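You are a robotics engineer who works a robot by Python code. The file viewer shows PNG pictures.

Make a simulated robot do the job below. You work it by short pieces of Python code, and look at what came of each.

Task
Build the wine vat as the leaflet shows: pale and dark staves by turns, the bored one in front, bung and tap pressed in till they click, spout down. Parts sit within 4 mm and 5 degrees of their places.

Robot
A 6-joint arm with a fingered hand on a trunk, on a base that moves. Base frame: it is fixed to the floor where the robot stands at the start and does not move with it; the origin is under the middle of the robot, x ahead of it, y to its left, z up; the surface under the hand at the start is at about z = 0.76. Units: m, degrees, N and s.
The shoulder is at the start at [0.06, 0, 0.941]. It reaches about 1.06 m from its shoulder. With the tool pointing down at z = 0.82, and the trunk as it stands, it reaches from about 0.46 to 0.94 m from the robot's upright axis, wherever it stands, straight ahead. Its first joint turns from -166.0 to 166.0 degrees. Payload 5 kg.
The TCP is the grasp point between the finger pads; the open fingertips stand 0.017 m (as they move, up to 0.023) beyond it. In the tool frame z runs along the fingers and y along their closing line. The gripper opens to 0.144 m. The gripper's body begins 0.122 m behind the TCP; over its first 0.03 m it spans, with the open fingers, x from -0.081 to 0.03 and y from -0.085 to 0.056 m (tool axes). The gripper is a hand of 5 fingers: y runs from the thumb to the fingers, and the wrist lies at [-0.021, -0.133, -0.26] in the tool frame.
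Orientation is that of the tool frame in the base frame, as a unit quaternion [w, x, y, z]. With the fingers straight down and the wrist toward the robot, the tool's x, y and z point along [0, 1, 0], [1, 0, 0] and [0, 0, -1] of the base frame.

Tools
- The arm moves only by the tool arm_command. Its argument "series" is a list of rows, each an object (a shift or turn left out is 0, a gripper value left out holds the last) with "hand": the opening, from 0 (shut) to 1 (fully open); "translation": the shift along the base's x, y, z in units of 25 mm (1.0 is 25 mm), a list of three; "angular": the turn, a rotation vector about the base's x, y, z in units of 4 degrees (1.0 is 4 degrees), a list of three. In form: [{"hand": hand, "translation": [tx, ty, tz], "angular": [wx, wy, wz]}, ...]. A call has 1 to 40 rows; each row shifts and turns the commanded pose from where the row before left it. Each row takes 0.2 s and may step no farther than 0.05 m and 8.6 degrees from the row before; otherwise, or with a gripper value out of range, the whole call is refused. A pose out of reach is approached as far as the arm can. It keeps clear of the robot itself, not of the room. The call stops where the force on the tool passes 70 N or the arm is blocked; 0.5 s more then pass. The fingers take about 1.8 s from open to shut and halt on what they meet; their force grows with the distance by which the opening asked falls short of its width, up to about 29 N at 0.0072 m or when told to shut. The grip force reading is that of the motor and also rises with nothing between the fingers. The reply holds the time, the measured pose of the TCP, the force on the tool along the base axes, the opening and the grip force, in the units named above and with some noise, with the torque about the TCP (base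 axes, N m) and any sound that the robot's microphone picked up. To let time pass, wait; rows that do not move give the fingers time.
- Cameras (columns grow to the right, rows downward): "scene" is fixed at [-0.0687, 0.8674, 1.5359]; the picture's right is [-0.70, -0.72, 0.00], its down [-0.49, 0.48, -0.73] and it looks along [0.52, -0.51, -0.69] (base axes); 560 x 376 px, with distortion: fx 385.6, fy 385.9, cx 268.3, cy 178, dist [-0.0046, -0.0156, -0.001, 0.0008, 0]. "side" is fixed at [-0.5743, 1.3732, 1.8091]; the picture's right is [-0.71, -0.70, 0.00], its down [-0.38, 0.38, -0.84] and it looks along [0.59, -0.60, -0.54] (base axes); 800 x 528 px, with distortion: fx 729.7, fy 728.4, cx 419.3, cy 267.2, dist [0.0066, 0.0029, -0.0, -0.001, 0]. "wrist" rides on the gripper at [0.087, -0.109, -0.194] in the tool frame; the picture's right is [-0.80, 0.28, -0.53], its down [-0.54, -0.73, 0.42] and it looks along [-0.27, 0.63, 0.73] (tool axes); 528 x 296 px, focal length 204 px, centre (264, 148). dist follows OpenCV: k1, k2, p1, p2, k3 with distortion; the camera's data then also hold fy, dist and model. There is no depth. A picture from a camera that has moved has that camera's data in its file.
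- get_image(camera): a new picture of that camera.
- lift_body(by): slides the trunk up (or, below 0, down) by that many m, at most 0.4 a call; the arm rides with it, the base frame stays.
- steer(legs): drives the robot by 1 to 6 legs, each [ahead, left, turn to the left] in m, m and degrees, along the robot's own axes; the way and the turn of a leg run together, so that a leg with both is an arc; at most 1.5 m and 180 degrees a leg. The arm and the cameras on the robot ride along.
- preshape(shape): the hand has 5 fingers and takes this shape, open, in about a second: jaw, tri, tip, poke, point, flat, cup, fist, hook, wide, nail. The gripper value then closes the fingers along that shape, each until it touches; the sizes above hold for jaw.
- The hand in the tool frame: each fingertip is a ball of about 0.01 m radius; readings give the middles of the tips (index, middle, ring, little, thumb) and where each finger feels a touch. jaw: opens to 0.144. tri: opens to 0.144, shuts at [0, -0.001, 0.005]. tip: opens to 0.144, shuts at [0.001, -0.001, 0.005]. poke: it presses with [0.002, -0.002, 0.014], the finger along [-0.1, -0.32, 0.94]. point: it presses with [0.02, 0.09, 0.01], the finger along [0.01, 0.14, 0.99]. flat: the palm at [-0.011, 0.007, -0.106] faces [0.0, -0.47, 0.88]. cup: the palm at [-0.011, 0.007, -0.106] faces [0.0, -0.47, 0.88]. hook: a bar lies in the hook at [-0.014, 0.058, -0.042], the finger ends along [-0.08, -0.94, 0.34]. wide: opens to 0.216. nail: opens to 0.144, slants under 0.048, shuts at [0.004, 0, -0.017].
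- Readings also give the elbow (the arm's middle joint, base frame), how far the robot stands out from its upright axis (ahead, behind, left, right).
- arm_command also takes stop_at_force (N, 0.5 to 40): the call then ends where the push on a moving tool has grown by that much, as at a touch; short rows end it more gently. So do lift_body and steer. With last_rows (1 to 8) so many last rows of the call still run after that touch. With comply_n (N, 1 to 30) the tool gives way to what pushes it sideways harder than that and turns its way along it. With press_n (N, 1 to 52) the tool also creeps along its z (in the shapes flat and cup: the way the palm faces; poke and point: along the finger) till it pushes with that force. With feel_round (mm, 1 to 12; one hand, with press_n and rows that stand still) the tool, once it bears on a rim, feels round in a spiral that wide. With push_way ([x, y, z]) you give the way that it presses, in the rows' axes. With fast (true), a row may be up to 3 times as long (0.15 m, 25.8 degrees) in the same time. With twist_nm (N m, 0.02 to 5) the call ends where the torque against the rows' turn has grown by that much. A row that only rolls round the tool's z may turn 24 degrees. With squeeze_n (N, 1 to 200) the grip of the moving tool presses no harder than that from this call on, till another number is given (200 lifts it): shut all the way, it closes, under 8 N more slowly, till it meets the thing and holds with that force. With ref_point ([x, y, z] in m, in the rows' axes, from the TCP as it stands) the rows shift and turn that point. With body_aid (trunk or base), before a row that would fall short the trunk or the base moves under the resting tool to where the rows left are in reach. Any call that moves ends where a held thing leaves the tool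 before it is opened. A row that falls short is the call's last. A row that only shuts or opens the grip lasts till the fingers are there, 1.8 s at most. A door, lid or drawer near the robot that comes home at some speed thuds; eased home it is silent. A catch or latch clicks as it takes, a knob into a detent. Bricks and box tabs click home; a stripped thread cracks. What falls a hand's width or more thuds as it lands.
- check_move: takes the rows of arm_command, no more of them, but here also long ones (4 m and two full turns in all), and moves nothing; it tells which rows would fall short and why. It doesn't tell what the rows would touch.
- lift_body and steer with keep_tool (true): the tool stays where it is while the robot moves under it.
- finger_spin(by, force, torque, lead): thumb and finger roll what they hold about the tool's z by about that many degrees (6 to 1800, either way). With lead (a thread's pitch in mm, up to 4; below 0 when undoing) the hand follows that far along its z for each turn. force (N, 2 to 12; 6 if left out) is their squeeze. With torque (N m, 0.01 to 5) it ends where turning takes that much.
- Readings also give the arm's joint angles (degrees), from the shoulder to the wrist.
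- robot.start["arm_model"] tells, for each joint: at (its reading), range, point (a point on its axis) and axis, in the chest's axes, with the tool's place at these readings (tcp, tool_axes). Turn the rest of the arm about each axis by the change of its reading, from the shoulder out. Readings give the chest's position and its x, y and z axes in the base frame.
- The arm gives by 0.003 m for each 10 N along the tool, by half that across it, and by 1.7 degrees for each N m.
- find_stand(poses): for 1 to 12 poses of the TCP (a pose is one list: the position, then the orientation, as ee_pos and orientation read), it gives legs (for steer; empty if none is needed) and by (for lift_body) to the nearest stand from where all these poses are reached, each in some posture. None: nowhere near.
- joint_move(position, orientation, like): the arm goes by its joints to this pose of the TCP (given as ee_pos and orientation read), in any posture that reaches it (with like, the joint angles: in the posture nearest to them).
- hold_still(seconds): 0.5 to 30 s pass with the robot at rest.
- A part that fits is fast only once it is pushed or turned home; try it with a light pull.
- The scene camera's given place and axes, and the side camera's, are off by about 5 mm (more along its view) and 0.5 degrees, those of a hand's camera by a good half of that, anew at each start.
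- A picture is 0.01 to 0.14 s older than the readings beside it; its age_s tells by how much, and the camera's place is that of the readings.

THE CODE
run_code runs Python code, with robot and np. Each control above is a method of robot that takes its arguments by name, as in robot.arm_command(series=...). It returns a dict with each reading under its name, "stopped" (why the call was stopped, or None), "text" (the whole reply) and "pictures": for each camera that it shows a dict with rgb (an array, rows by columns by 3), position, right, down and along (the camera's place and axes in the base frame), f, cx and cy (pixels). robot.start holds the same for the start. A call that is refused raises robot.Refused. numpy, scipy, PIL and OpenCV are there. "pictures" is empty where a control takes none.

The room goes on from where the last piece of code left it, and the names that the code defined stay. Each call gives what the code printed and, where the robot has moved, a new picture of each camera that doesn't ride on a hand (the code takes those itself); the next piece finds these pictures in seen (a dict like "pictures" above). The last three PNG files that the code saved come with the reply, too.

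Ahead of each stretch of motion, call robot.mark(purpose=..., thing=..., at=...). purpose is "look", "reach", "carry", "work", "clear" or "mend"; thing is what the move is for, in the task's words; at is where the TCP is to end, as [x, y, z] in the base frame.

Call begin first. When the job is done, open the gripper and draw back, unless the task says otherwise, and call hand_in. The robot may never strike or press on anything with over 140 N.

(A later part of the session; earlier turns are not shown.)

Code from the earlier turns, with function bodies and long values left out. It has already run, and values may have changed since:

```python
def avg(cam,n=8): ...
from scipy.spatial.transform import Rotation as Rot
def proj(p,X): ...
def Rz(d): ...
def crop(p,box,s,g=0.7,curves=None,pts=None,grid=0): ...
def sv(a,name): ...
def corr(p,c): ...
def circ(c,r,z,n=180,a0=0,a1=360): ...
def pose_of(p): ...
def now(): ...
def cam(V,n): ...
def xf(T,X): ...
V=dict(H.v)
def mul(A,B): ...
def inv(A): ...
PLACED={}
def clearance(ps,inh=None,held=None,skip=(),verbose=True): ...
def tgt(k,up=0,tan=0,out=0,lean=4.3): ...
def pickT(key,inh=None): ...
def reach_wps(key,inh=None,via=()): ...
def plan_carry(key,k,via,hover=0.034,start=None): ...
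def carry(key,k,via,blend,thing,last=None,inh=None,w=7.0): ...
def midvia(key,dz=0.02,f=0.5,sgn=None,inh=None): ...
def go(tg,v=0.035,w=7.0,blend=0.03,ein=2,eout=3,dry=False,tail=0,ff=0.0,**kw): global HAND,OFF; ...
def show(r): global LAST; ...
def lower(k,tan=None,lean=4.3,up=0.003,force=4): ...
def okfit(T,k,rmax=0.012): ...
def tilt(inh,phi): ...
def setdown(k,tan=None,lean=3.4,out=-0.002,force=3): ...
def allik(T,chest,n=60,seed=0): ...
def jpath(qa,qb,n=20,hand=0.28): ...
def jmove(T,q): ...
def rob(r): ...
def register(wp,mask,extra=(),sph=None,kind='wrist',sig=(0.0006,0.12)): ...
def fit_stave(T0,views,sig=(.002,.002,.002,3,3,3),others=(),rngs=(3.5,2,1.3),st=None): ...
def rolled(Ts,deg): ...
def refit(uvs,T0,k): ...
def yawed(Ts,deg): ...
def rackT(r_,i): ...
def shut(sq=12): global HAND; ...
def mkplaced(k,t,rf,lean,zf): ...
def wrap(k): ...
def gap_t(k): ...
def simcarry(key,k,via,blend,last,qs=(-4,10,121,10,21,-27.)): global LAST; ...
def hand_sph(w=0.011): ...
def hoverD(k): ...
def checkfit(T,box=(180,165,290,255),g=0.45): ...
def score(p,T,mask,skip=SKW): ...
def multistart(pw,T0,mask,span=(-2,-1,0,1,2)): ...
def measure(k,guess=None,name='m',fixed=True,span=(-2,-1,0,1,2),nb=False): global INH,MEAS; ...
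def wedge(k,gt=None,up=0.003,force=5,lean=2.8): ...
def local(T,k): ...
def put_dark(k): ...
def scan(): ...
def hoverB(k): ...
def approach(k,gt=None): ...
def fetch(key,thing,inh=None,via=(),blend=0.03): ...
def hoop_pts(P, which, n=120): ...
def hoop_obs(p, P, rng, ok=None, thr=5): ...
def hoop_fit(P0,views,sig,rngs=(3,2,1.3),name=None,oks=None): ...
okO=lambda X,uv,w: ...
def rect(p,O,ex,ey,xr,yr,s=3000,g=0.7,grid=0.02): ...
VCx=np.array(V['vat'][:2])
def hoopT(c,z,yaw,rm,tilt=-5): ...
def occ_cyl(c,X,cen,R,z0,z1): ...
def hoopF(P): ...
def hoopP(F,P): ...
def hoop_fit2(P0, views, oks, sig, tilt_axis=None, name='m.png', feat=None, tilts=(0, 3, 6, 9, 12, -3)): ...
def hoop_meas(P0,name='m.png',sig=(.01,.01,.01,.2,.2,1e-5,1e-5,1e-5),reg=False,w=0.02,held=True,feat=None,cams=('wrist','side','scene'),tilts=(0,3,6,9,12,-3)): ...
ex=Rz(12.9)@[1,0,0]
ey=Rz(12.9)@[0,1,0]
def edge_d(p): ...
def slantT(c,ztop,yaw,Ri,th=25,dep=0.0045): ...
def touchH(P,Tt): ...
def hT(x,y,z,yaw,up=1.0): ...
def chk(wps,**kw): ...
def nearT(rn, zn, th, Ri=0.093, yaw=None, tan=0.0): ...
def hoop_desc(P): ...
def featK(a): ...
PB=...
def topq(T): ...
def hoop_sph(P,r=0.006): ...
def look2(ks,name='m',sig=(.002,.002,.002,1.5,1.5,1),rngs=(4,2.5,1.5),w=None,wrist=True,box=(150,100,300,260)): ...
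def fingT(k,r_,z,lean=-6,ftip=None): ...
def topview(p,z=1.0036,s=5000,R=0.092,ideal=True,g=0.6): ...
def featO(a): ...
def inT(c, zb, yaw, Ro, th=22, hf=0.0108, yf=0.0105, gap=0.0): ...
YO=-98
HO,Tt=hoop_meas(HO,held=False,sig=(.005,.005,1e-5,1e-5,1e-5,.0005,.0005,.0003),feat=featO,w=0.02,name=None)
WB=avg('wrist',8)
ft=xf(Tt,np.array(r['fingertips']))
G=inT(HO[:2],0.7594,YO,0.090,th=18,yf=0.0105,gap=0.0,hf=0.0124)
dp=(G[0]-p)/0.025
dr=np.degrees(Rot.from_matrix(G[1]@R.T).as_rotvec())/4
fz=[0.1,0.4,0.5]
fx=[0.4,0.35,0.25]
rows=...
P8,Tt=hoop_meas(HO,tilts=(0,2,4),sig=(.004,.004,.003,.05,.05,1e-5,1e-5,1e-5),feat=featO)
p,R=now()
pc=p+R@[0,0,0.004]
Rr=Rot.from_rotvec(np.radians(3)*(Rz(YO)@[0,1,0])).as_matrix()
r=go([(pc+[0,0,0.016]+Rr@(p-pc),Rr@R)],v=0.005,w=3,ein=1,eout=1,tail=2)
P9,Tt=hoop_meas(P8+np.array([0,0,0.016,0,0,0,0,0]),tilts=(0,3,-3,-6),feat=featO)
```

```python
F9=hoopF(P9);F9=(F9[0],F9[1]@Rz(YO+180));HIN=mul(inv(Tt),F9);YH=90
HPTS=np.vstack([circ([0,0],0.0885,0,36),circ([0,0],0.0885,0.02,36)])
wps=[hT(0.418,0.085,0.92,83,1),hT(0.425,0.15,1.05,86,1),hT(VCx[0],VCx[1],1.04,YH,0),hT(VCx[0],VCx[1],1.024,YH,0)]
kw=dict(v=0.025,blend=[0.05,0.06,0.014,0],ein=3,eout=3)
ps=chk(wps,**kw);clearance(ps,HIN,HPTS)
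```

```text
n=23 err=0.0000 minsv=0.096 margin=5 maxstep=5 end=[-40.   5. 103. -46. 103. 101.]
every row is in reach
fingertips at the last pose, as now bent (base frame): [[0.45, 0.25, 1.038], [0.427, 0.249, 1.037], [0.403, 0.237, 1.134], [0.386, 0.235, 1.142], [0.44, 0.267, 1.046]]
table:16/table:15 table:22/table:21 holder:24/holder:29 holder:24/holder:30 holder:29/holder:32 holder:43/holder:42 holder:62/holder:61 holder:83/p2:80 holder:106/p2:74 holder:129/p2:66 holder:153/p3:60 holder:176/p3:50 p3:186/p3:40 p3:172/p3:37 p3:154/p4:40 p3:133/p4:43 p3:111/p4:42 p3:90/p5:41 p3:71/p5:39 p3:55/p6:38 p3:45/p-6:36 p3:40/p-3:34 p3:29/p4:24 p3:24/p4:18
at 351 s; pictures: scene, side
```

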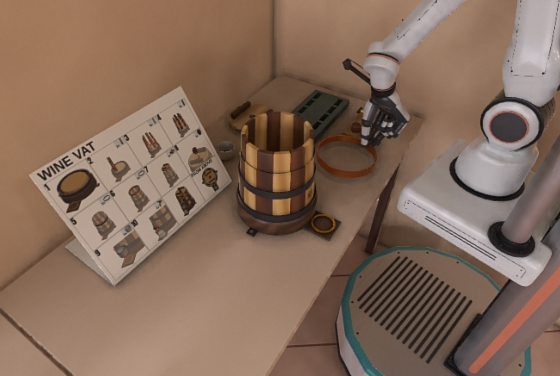

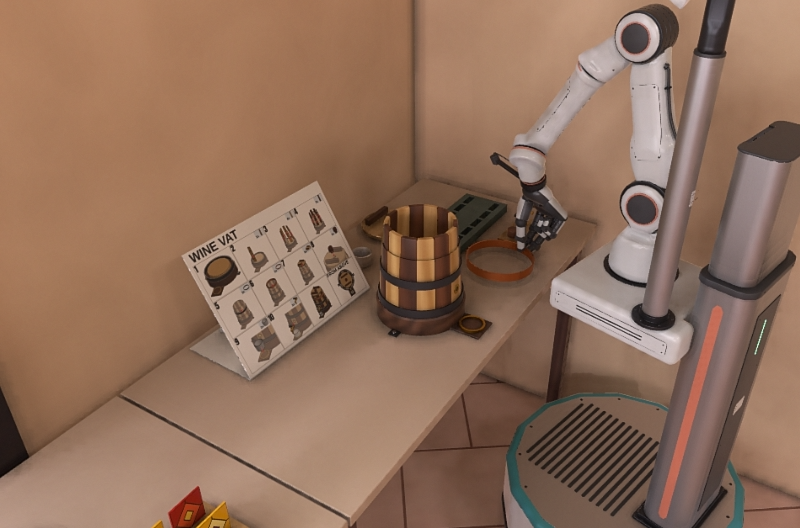

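```python
r=go(wps,**kw)
def featO2(a):
    a=a.astype(float)+8;return 3.0*np.log(a[...,0]/a[...,1])
Pp=hoopP(mul(now(),HIN),HO);hoop_desc(Pp)
P10,Tt=hoop_meas(Pp,tilts=(0,),feat=featO2,sig=(.003,.003,.003,.03,.03,1e-5,1e-5,1e-5));touchH(P10,Tt);hoop_desc(P10)
wp=avg('wrist',6);pw=corr(wp,V['wrist'])
sv(crop(pw,(100,140,330,296),6,0.6,[topq(T_)[:2] for T_ in PLACED.values()]+[(hoop_pts(P10,'ti')[0],(0,160,255))]),'w.png')
```

```text
t=355.9  ee_pos=[0.4393, 0.2583, 1.0465] contact=[0.3, 1.0, -2.7] ft_torq=[-0.25, 0.01, -0.01] gripper=0.0074 finger_=28.0 joint a=[-40.4, 4.3, 0.0, 102.9, -46.4, 102.9, 101.4]
   touch: [[0.012, 0.0038, 0.0058], [-0.0089, 0.0058, 0.0127], -, -, [0.0006, -0.0003, 0.0001]]
   off target mm [ 1.  -0.3  2.2] deg [ 0.14 -0.24 -0.18]
near [ -87.    -1.4 1026.2] far [  86.6   -1.4 1026.6] left [  -0.2   85.4 1026. ] right [  -0.2  -88.2 1026.7] tilt [-0.24 -0.14  0.  ]
[0.4403 0.3467 1.025 ] tilt [1.51 1.18] [90.  86.8 20.2] [(62, 0.62), (189, 0.6), (186, 0.61)]
  h 16.7 r 88.6  h 9.0 r 87.9  h 23.1 r 85.4
near [ -87.3   -2.3 1022.7] far [  86.3   -2.3 1027.3] left [  -0.5   84.5 1026.8] right [  -0.5  -89.1 1023.2] tilt [ 1.18 -1.51  0.  ]
at 356 s; pictures: scene, side, m.png, w.png
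```

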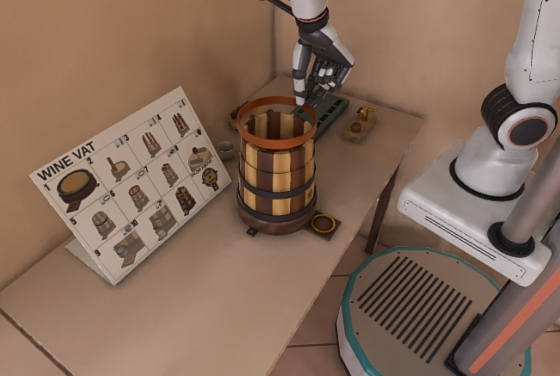

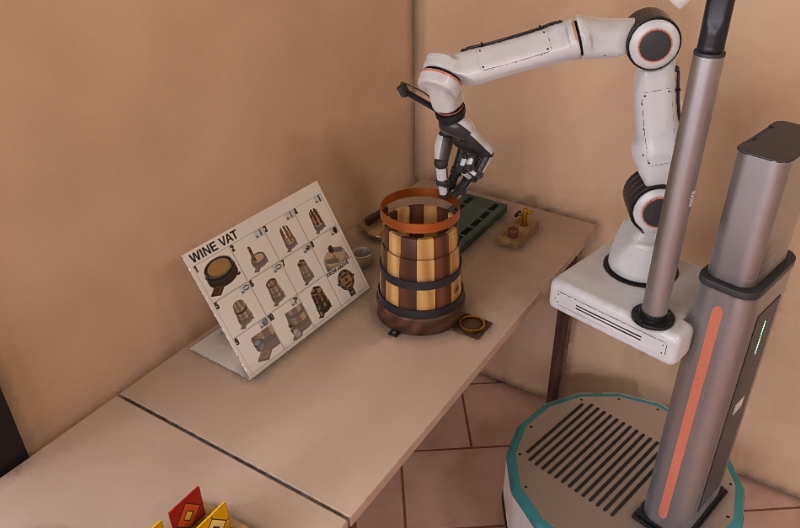

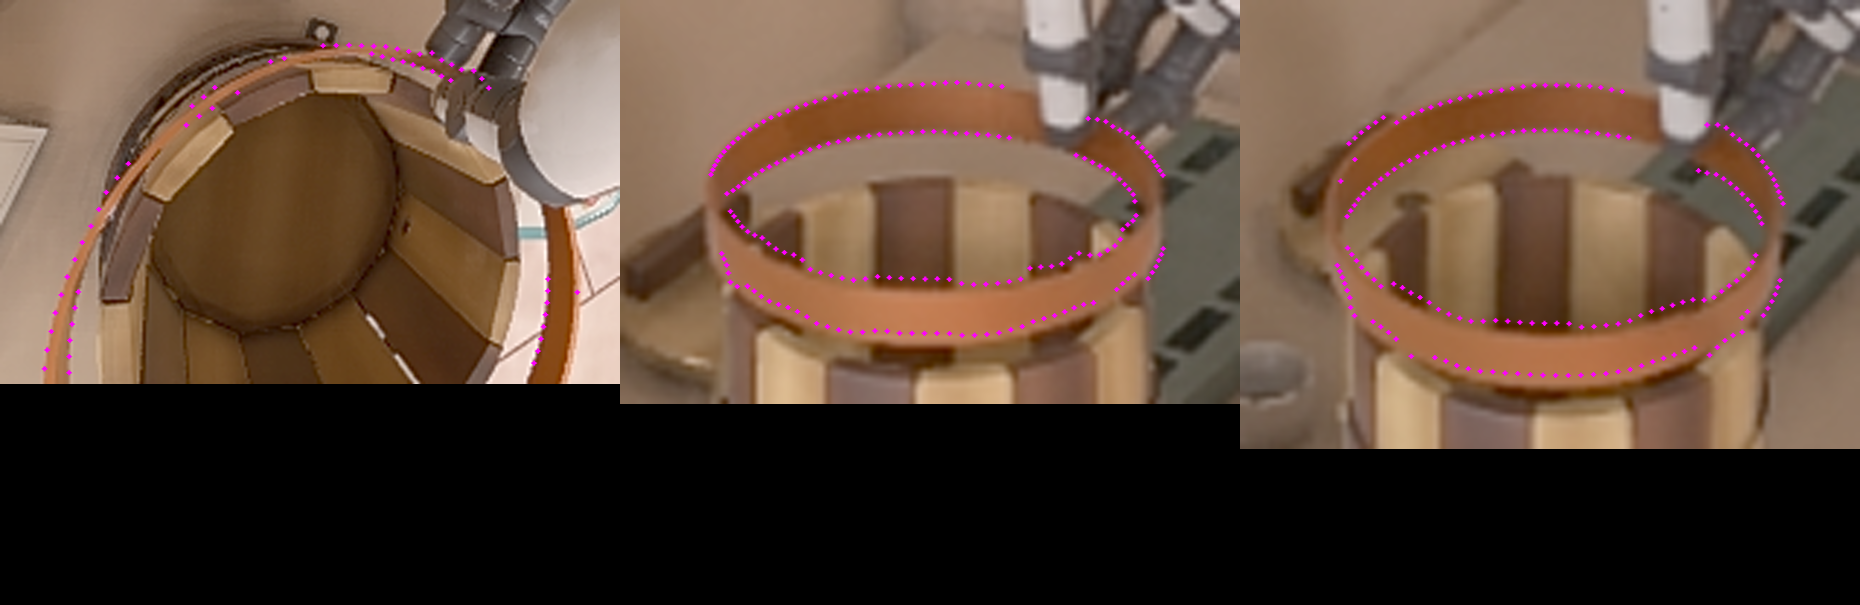

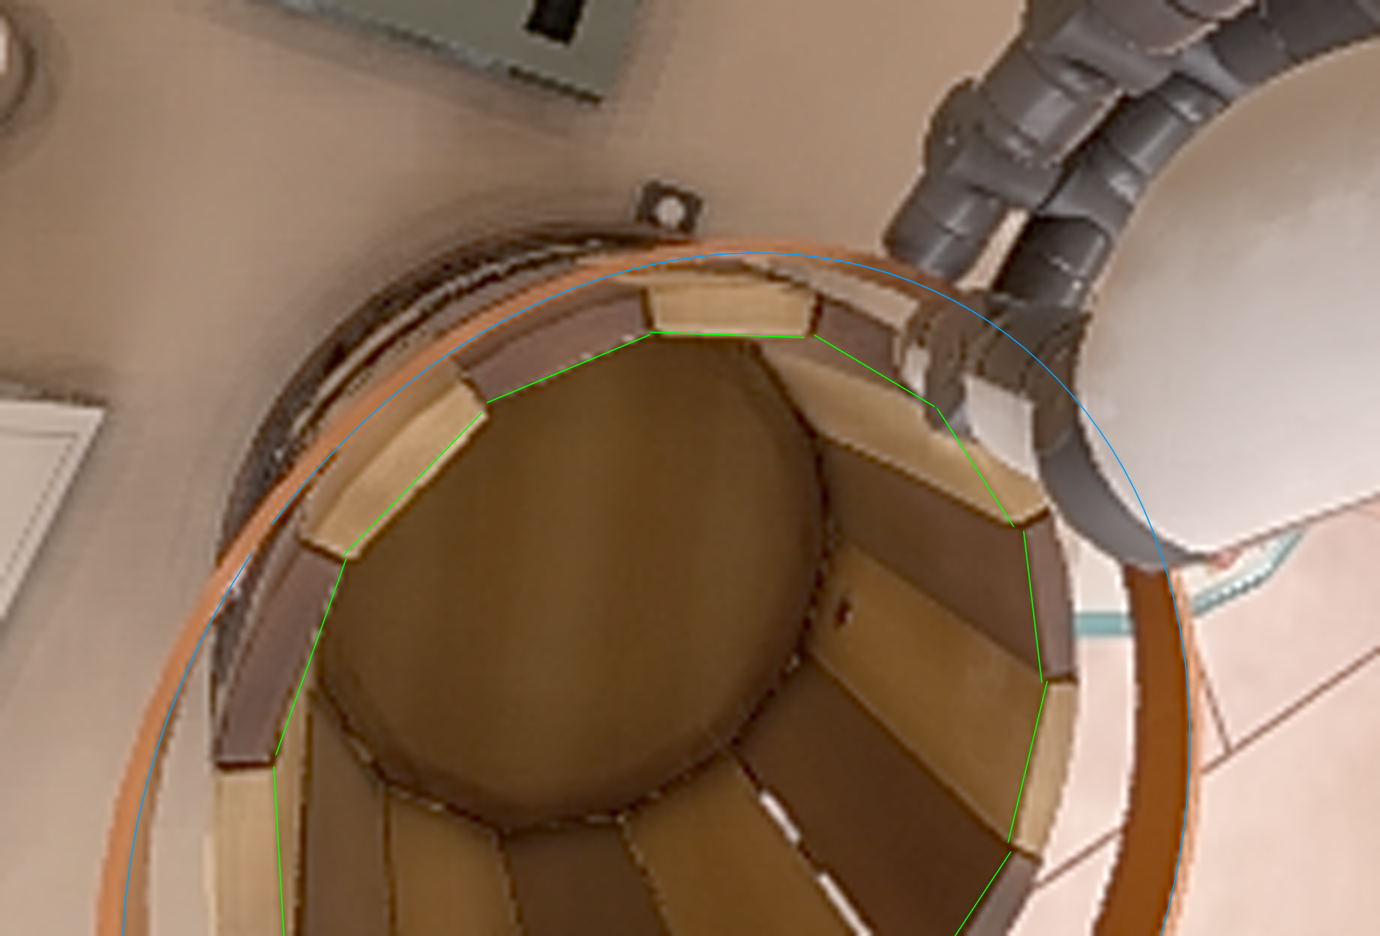

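```python
S2=corr(avg('side',8),V['side']);C2=corr(avg('scene',8),V['scene'])
cl=lambda P,w:np.vstack([hoop_pts(P,w)[0],hoop_pts(P,w)[0][:1]])
cs=[(cl(Pp,'ti'),(0,255,0)),(cl(Pp,'to'),(0,255,0))]
sv(crop(pw,(105,170,315,296),7,0.6,cs+[(cl(Pp,'bi'),(0,160,255))]),'w.png')
sv(np.hstack([crop(S2,(374,180,468,245),9,0.6,[(cl(Pp,w),(0,255,0)) for w in ('to','bo')]),crop(C2,(230,88,324,153),9,0.6,[(cl(Pp,w),(0,255,0)) for w in ('to','bo')])]),'m.png')
touchH(Pp,Tt)
```

```text
h 13.0 r 89.4  h 5.8 r 88.3  h 19.6 r 86.2
at 356 s; pictures: w.png, m.png
```

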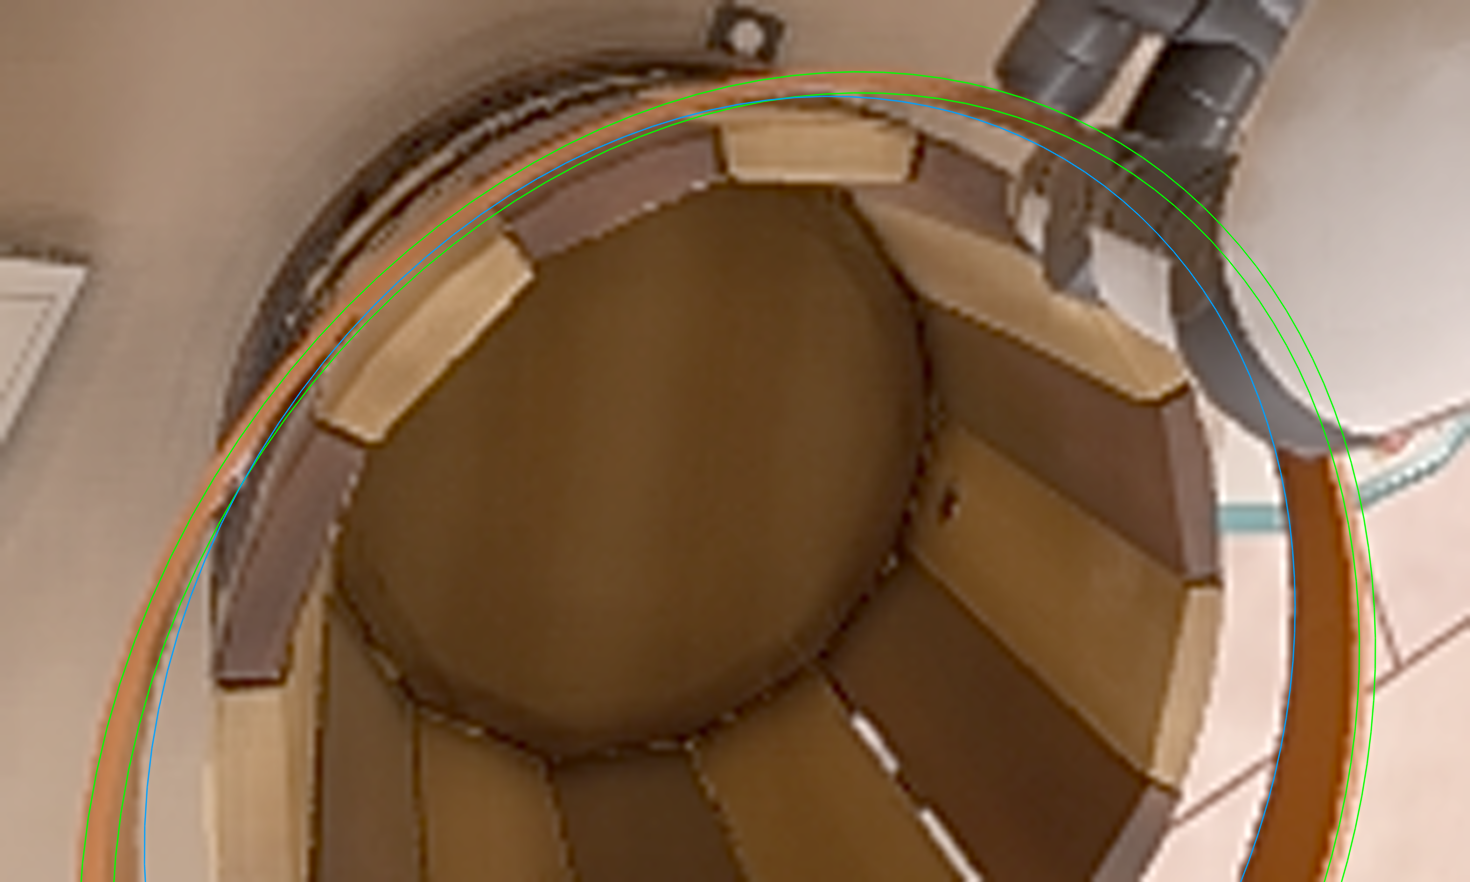

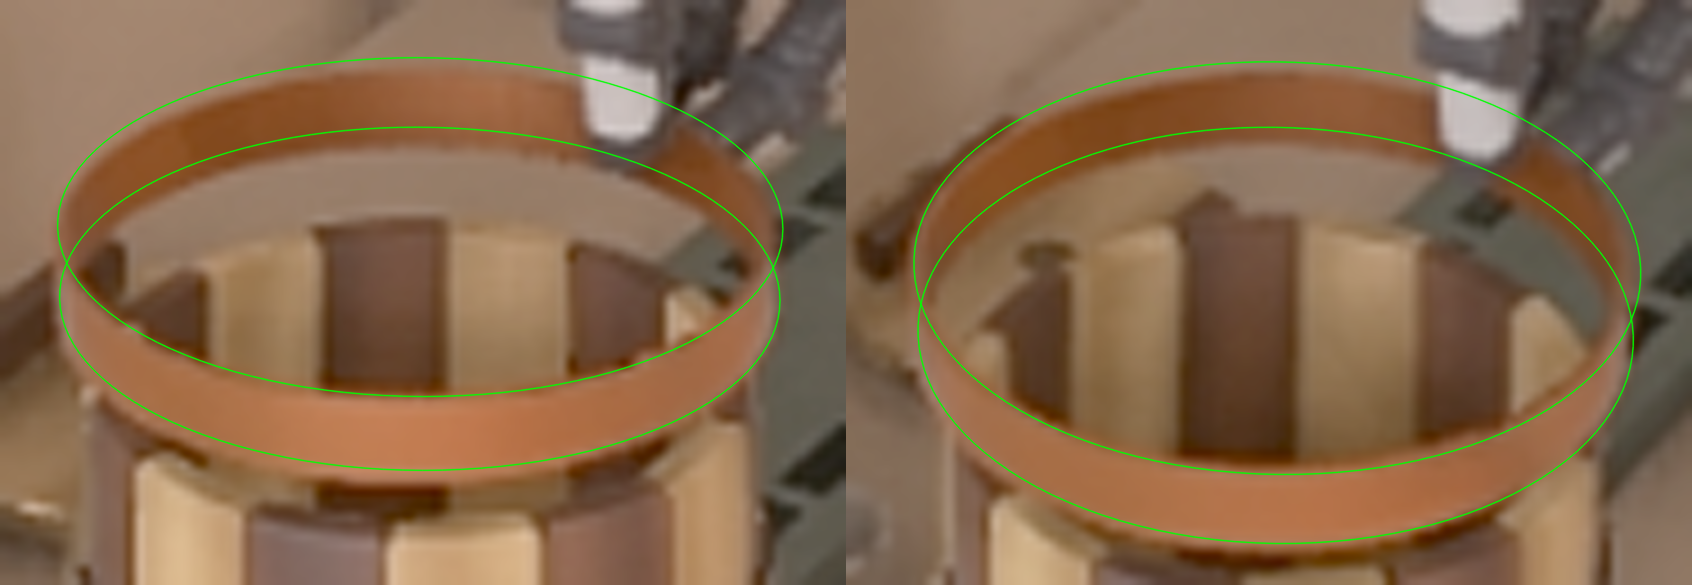

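```python
wps=[nearT(0.0865,1.014,1.5,0.0868,tan=0.0005),nearT(0.0862,1.0005,6,0.0868,tan=0.0005)]
ps=chk(wps,v=0.005,w=1.5,blend=0.004);
r=go(wps,v=0.005,w=1.5,blend=0.004,ein=1,eout=2,stop_at_force=2.5,ff=0.3)
Pp=hoopP(mul(now(),HIN),HO);hoop_desc(Pp)
wp=avg('wrist',6);pw=corr(wp,V['wrist']);S2=corr(avg('side',8),V['side']);C2=corr(avg('scene',8),V['scene'])
cs=[(cl(Pp,'ti'),(0,255,0))]
sv(crop(pw,(105,170,315,296),7,0.6,cs),'w.png')
sv(np.hstack([crop(S2,(374,190,468,260),9,0.6,[(cl(Pp,w),(0,255,0)) for w in ('to',)]),crop(C2,(230,98,324,168),9,0.6,[(cl(Pp,w),(0,255,0)) for w in ('to',)])]),'m.png')
```

```text
n=8 err=0.0000 minsv=0.111 margin=44 maxstep=1 end=[-43.   9. 102. -51. 105. 104.]
every row is in reach
fingertips at the last pose, as now bent (base frame): [[0.45, 0.252, 1.013], [0.425, 0.252, 1.013], [0.402, 0.248, 1.111], [0.385, 0.249, 1.119], [0.438, 0.27, 1.019]]
t=358.4  ee_pos=[0.4389, 0.2605, 1.0206] contact=[0.2, 0.9, -1.6] ft_torq=[-0.19, 0.0, 0.01] gripper=0.0073 finger_=27.8 joint a=[-43.0, 8.4, 0.0, 102.4, -50.6, 104.8, 104.1]
   touch: [[0.0124, 0.0046, 0.0068], [-0.0076, 0.0064, 0.0119], -, -, [0.0007, 0.0006, -0.0001]]
   off target mm [-0.5 -2.3  0.6] deg [ 0.57  0.06 -0.18]
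near [ -88.3    0.7 1001.1] far [ 84.6   0.8 984.7] left [ -1.8  87.6 993. ] right [ -1.8 -86.  992.7] tilt [0.08 5.43 0.  ]
at 358 s; pictures: scene, side, w.png, m.png
```

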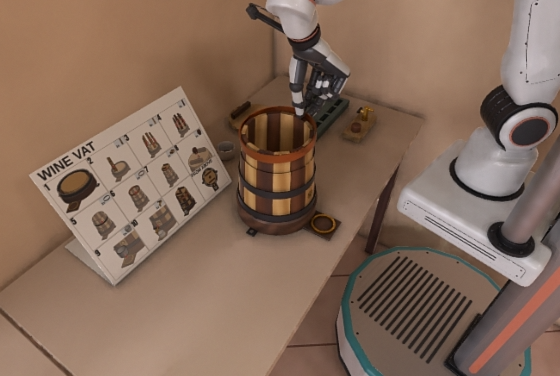

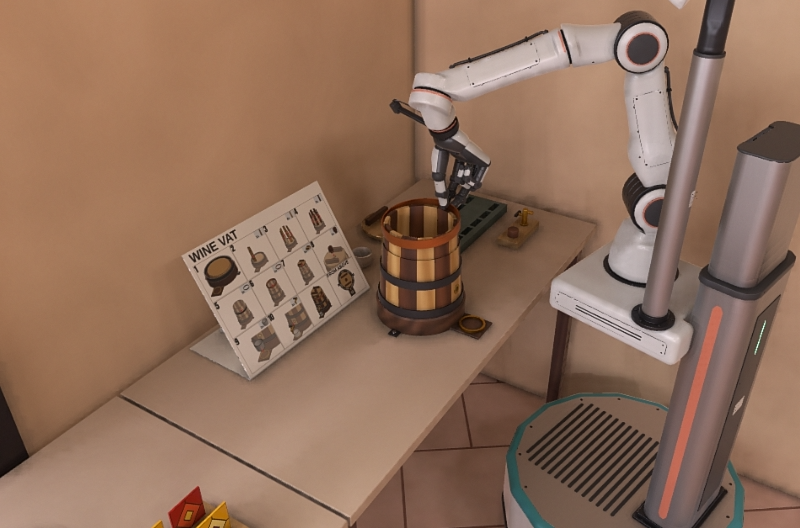

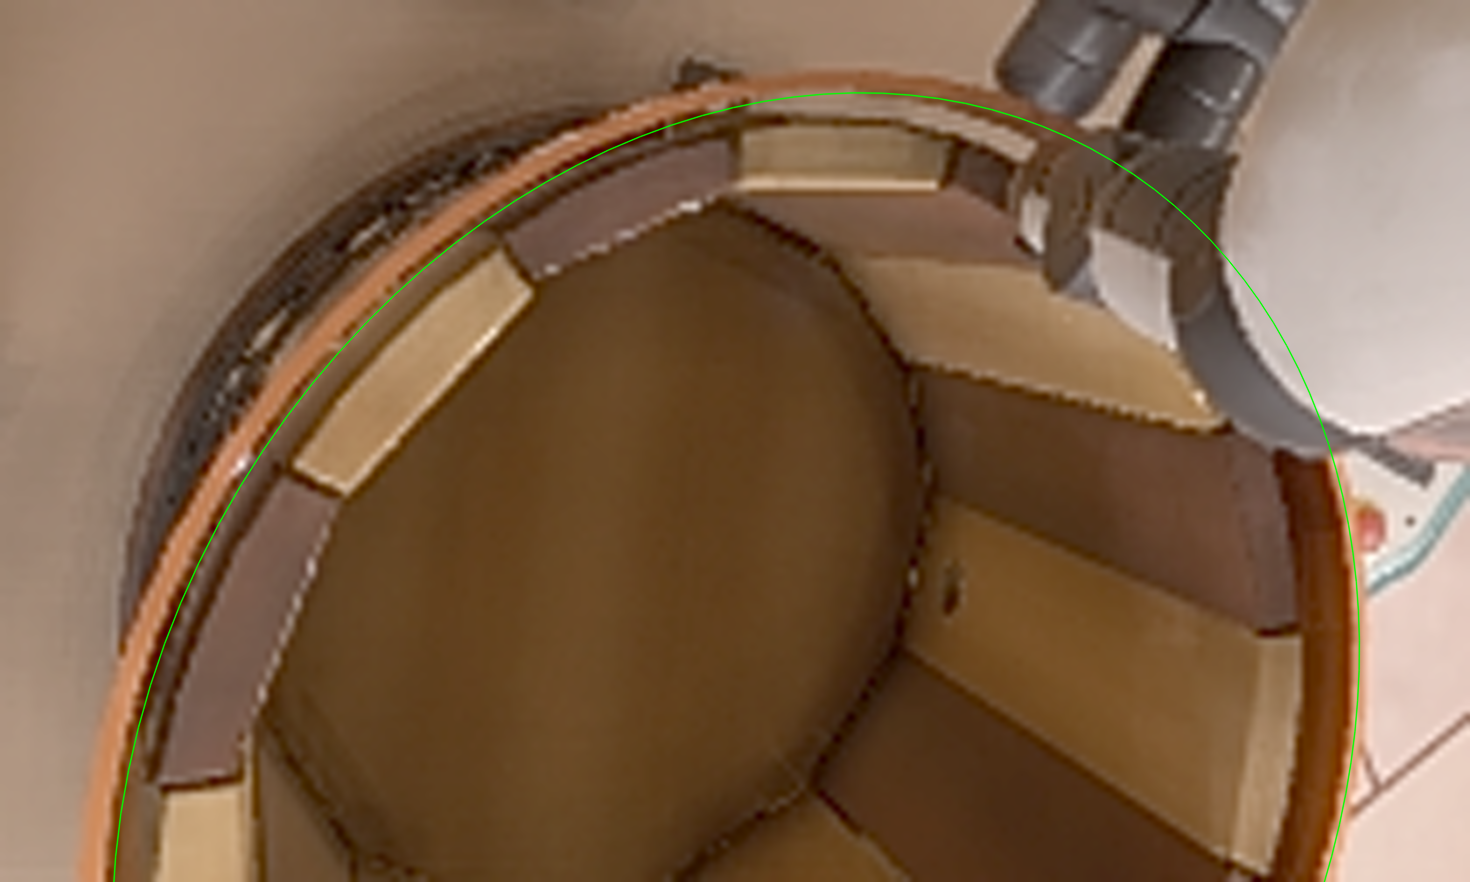

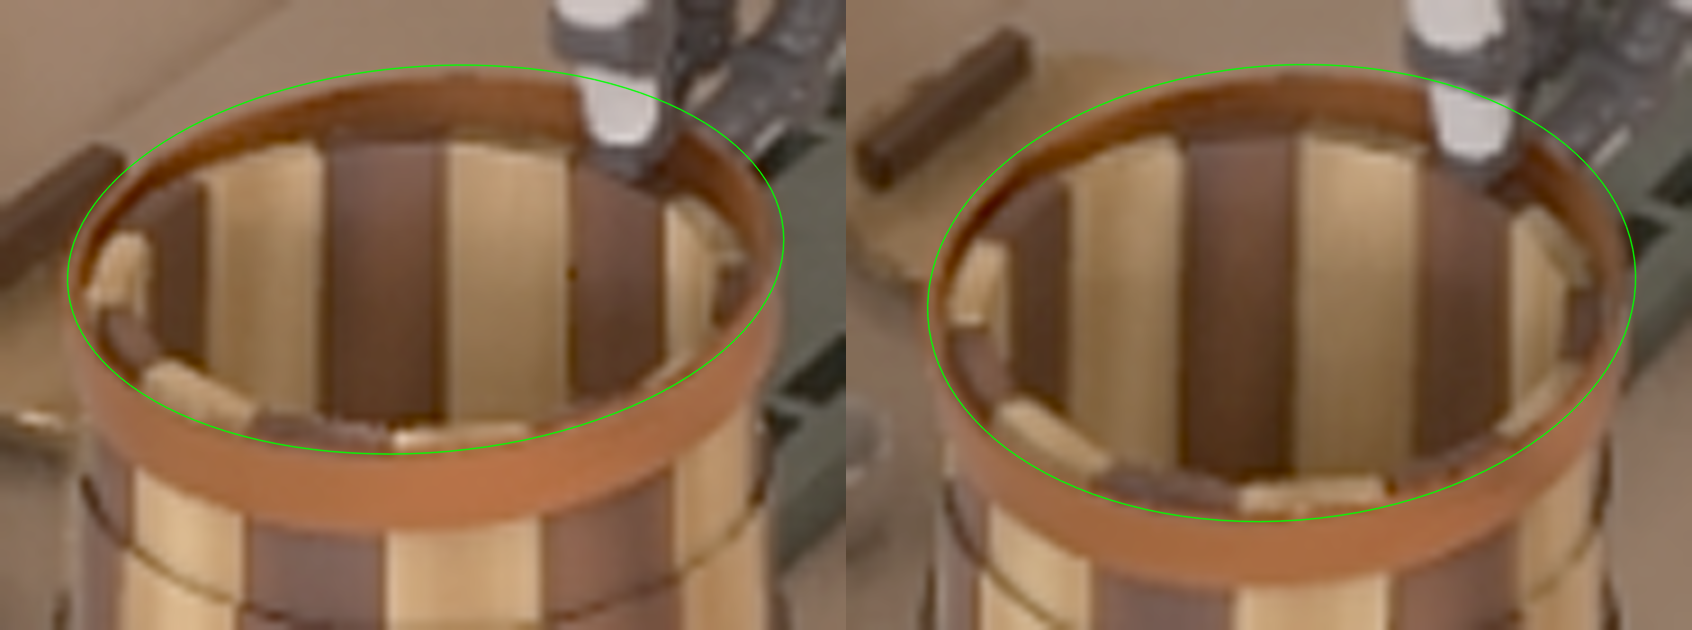

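```python
robot.mark(purpose='clear',thing='orange hoop',at=[float(x) for x in now()[0]+[0,0,0.04]])
r=robot.arm_command(series=[{'hand':0.22,'translation':[0,0,0.05]}]+[{'hand':0.22}]*1+[{'hand':0.22,'translation':[0,0,a]} for a in (0.2,0.5,0.5,0.2)]);HAND=0.22;show(r)
wp=avg('wrist',6);pw=corr(wp,V['wrist']);S2=corr(avg('side',8),V['side']);C2=corr(avg('scene',8),V['scene'])
Pd=np.array([*VCx,0.9543,0,0,0.090,0.0868,0.021])
sv(crop(pw,(105,150,315,296),6,0.6,[topq(tgt(k,0,-0.0006,0,2.7))[:2] for k in range(-6,8)]),'w.png')
sv(np.hstack([crop(S2,(370,195,472,300),8,0.6,[circ(VCx,0.0905,0.9543,90,45,225)]),crop(C2,(226,103,328,208),8,0.6,[circ(VCx,0.0905,0.9543,90,45,225)])]),'m.png')
```

```text
t=360.1  ee_pos=[0.4374, 0.2609, 1.0558] contact=[-0.6, 0.6, 0.4] ft_torq=[-0.01, 0.01, 0.03] gripper=0.0317 finger_=0.1 joint a=[-43.2, 7.2, 0.0, 98.8, -53.8, 111.3, 99.6]
at 360 s; pictures: scene, side, w.png, m.png
```

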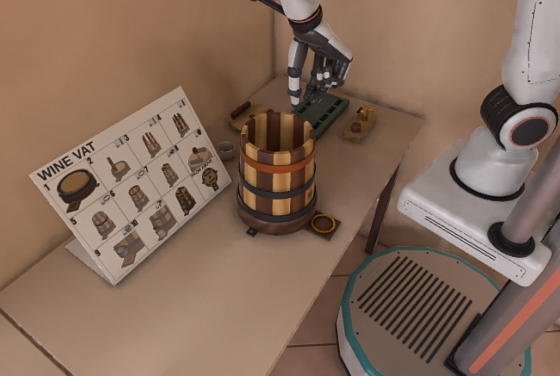

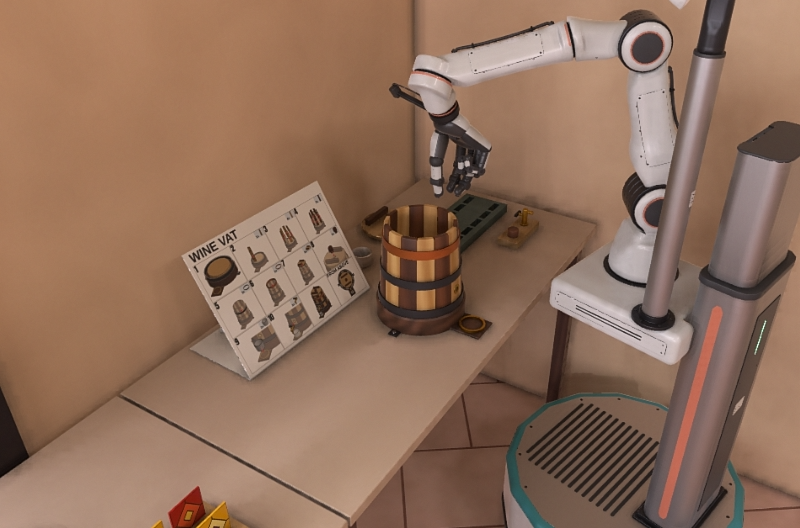

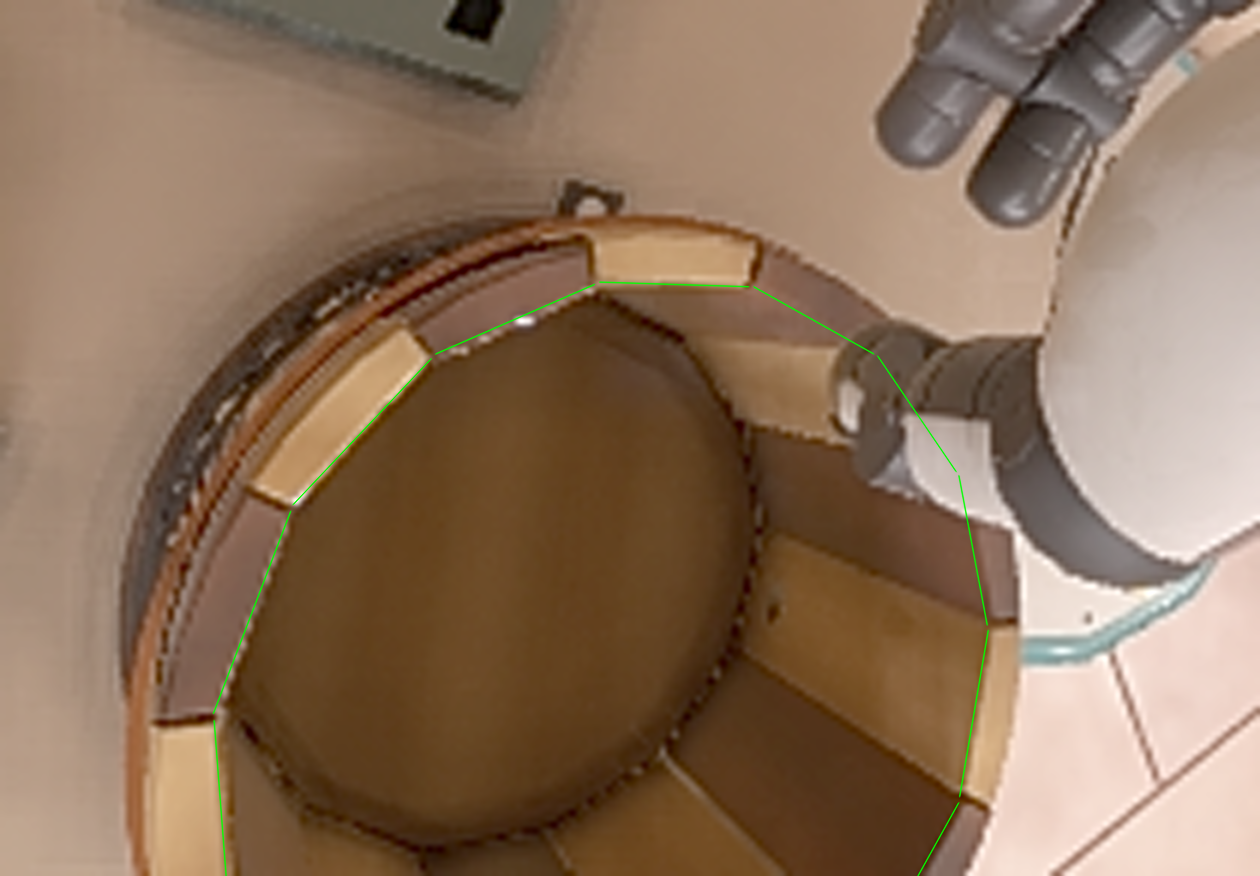

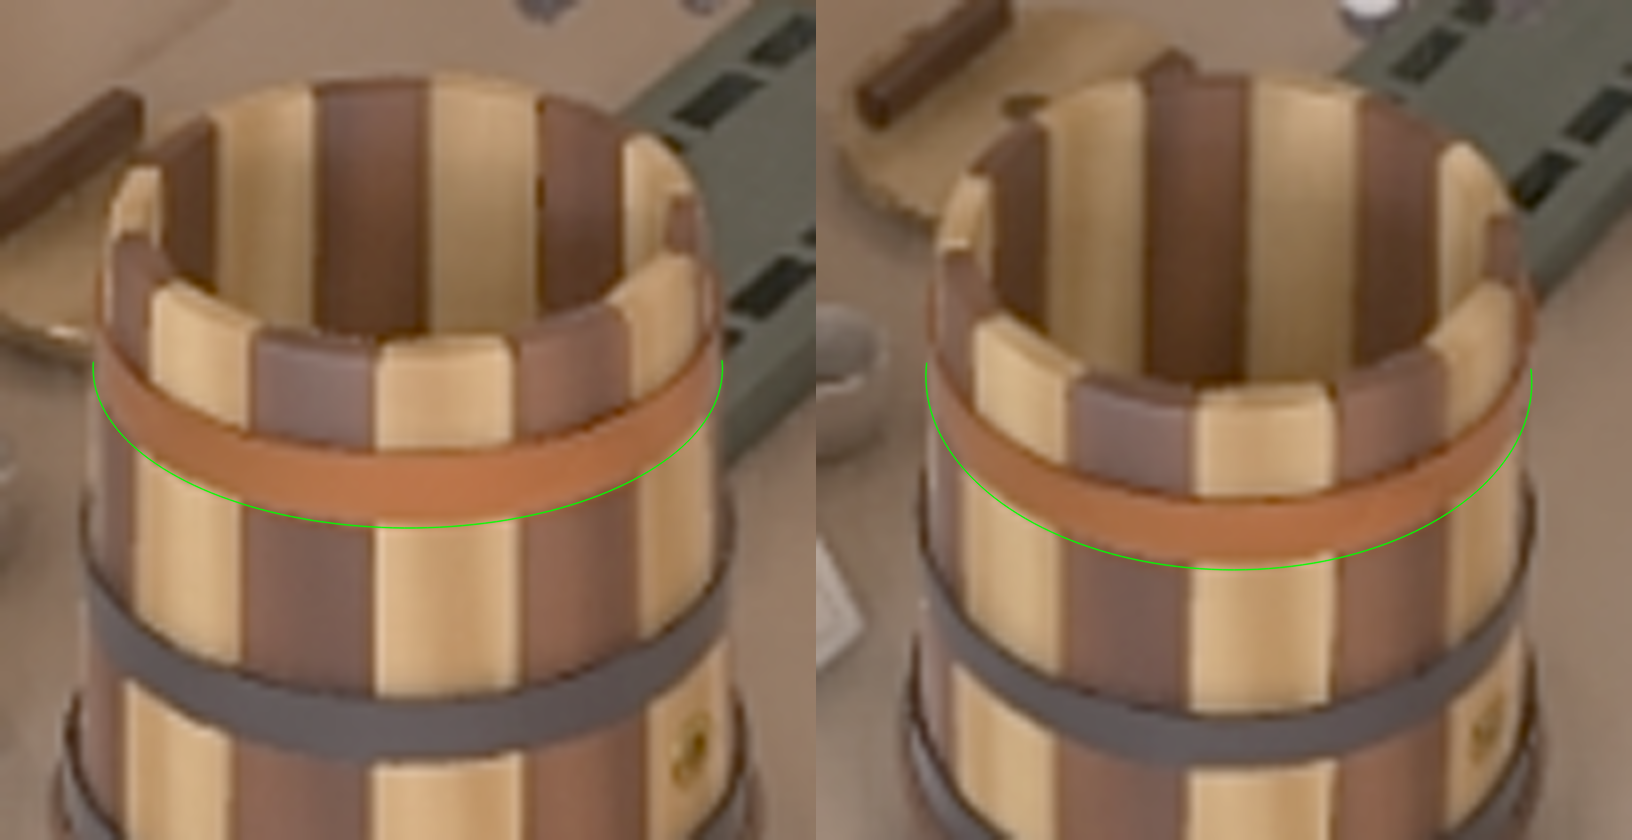

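```python
HOOPS=[PB,Pd]
for k in range(-6,8): PLACED[k]=tgt(k,0,-0.0006,0,2.7)
WC=wp
sv(crop(pw,(0,0,528,296),2.5,0.7),'w.png')
S0=cam(V,'S0');C0=cam(V,'C0')
ims=[]
for nm,p_ in (('S0',S0),('C0',C0),('S',S2),('C',C2)):
    ims.append(rect(p_,[0.7747,0.130,0.782],-ey,-ex,(-.11,.11),(-.12,.11),2000,0.6,0.02))
sv(np.hstack(ims),'m.png')
ims=[]
for nm in ('W0','W2','W3','W4'):
    p_=cam(V,nm);print(nm,p_['position'],proj(p_,np.array([[0.7747,0.130,0.782]])))
    ims.append(rect(p_,[0.7747,0.130,0.782],-ey,-ex,(-.11,.11),(-.12,.11),2000,0.6,0.02))
sv(np.hstack(ims),'h.png')
```

```text
W0 [0.4278 0.0847 1.2374] [[195.3924 116.8479]]
W2 [0.485  0.1403 1.1941] [[240.9389 137.0172]]
W3 [0.4826 0.1395 1.154 ] [[248.5808 129.2391]]
W4 [0.2452 0.3923 1.2304] [[323.6224 157.7865]]
at 360 s; pictures: w.png, m.png, h.png
```

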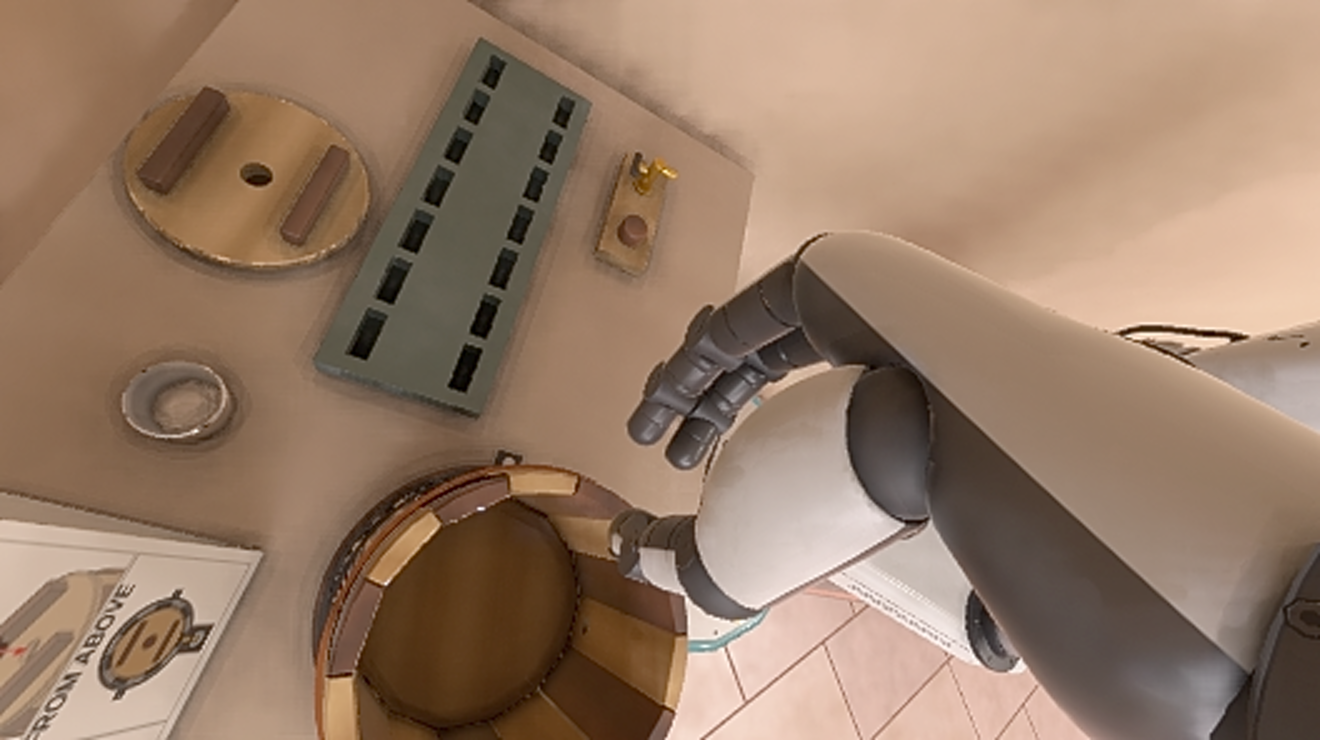

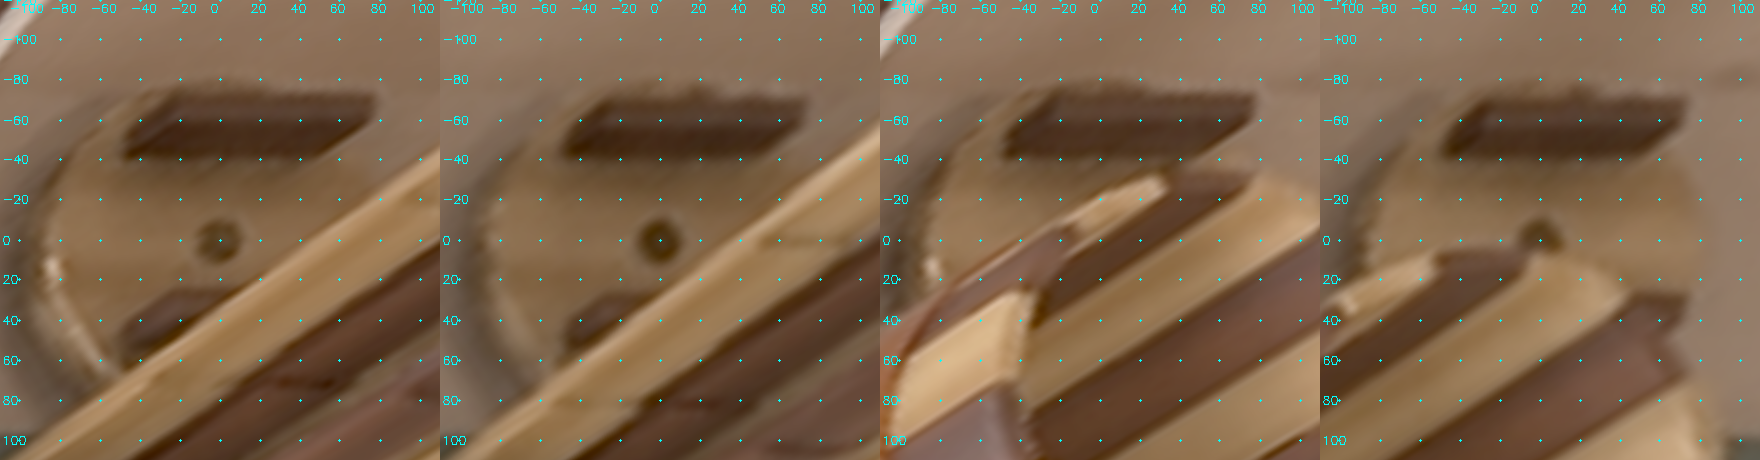

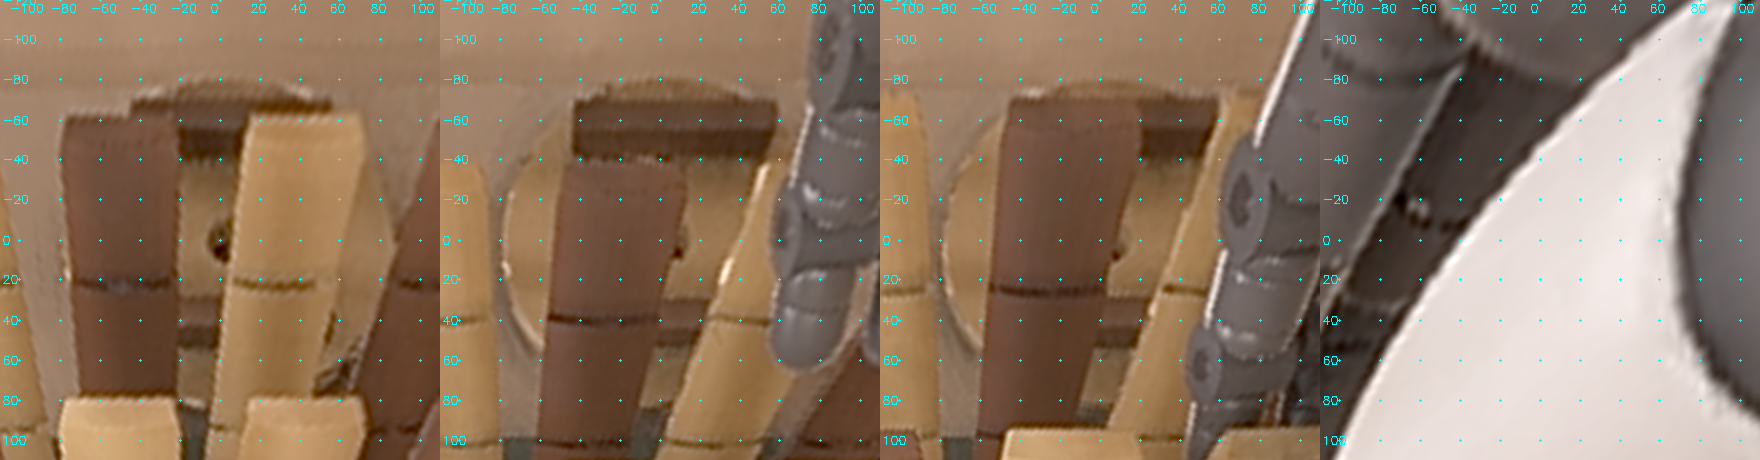

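```python
WC=avg('wrist',16);pwC=corr(WC,V['wrist'])
sv(crop(pwC,(42,27,156,114),12,0.6,grid=10),'w.png')
sv(np.hstack([crop(C2,(220,94,290,138),12,0.55,grid=10),crop(S2,(355,198,425,242),12,0.55,grid=10)]),'m.png')
print(pwC['position'])
```

```text
[0.5267 0.327  1.2703]
at 360 s; pictures: w.png, m.png
```

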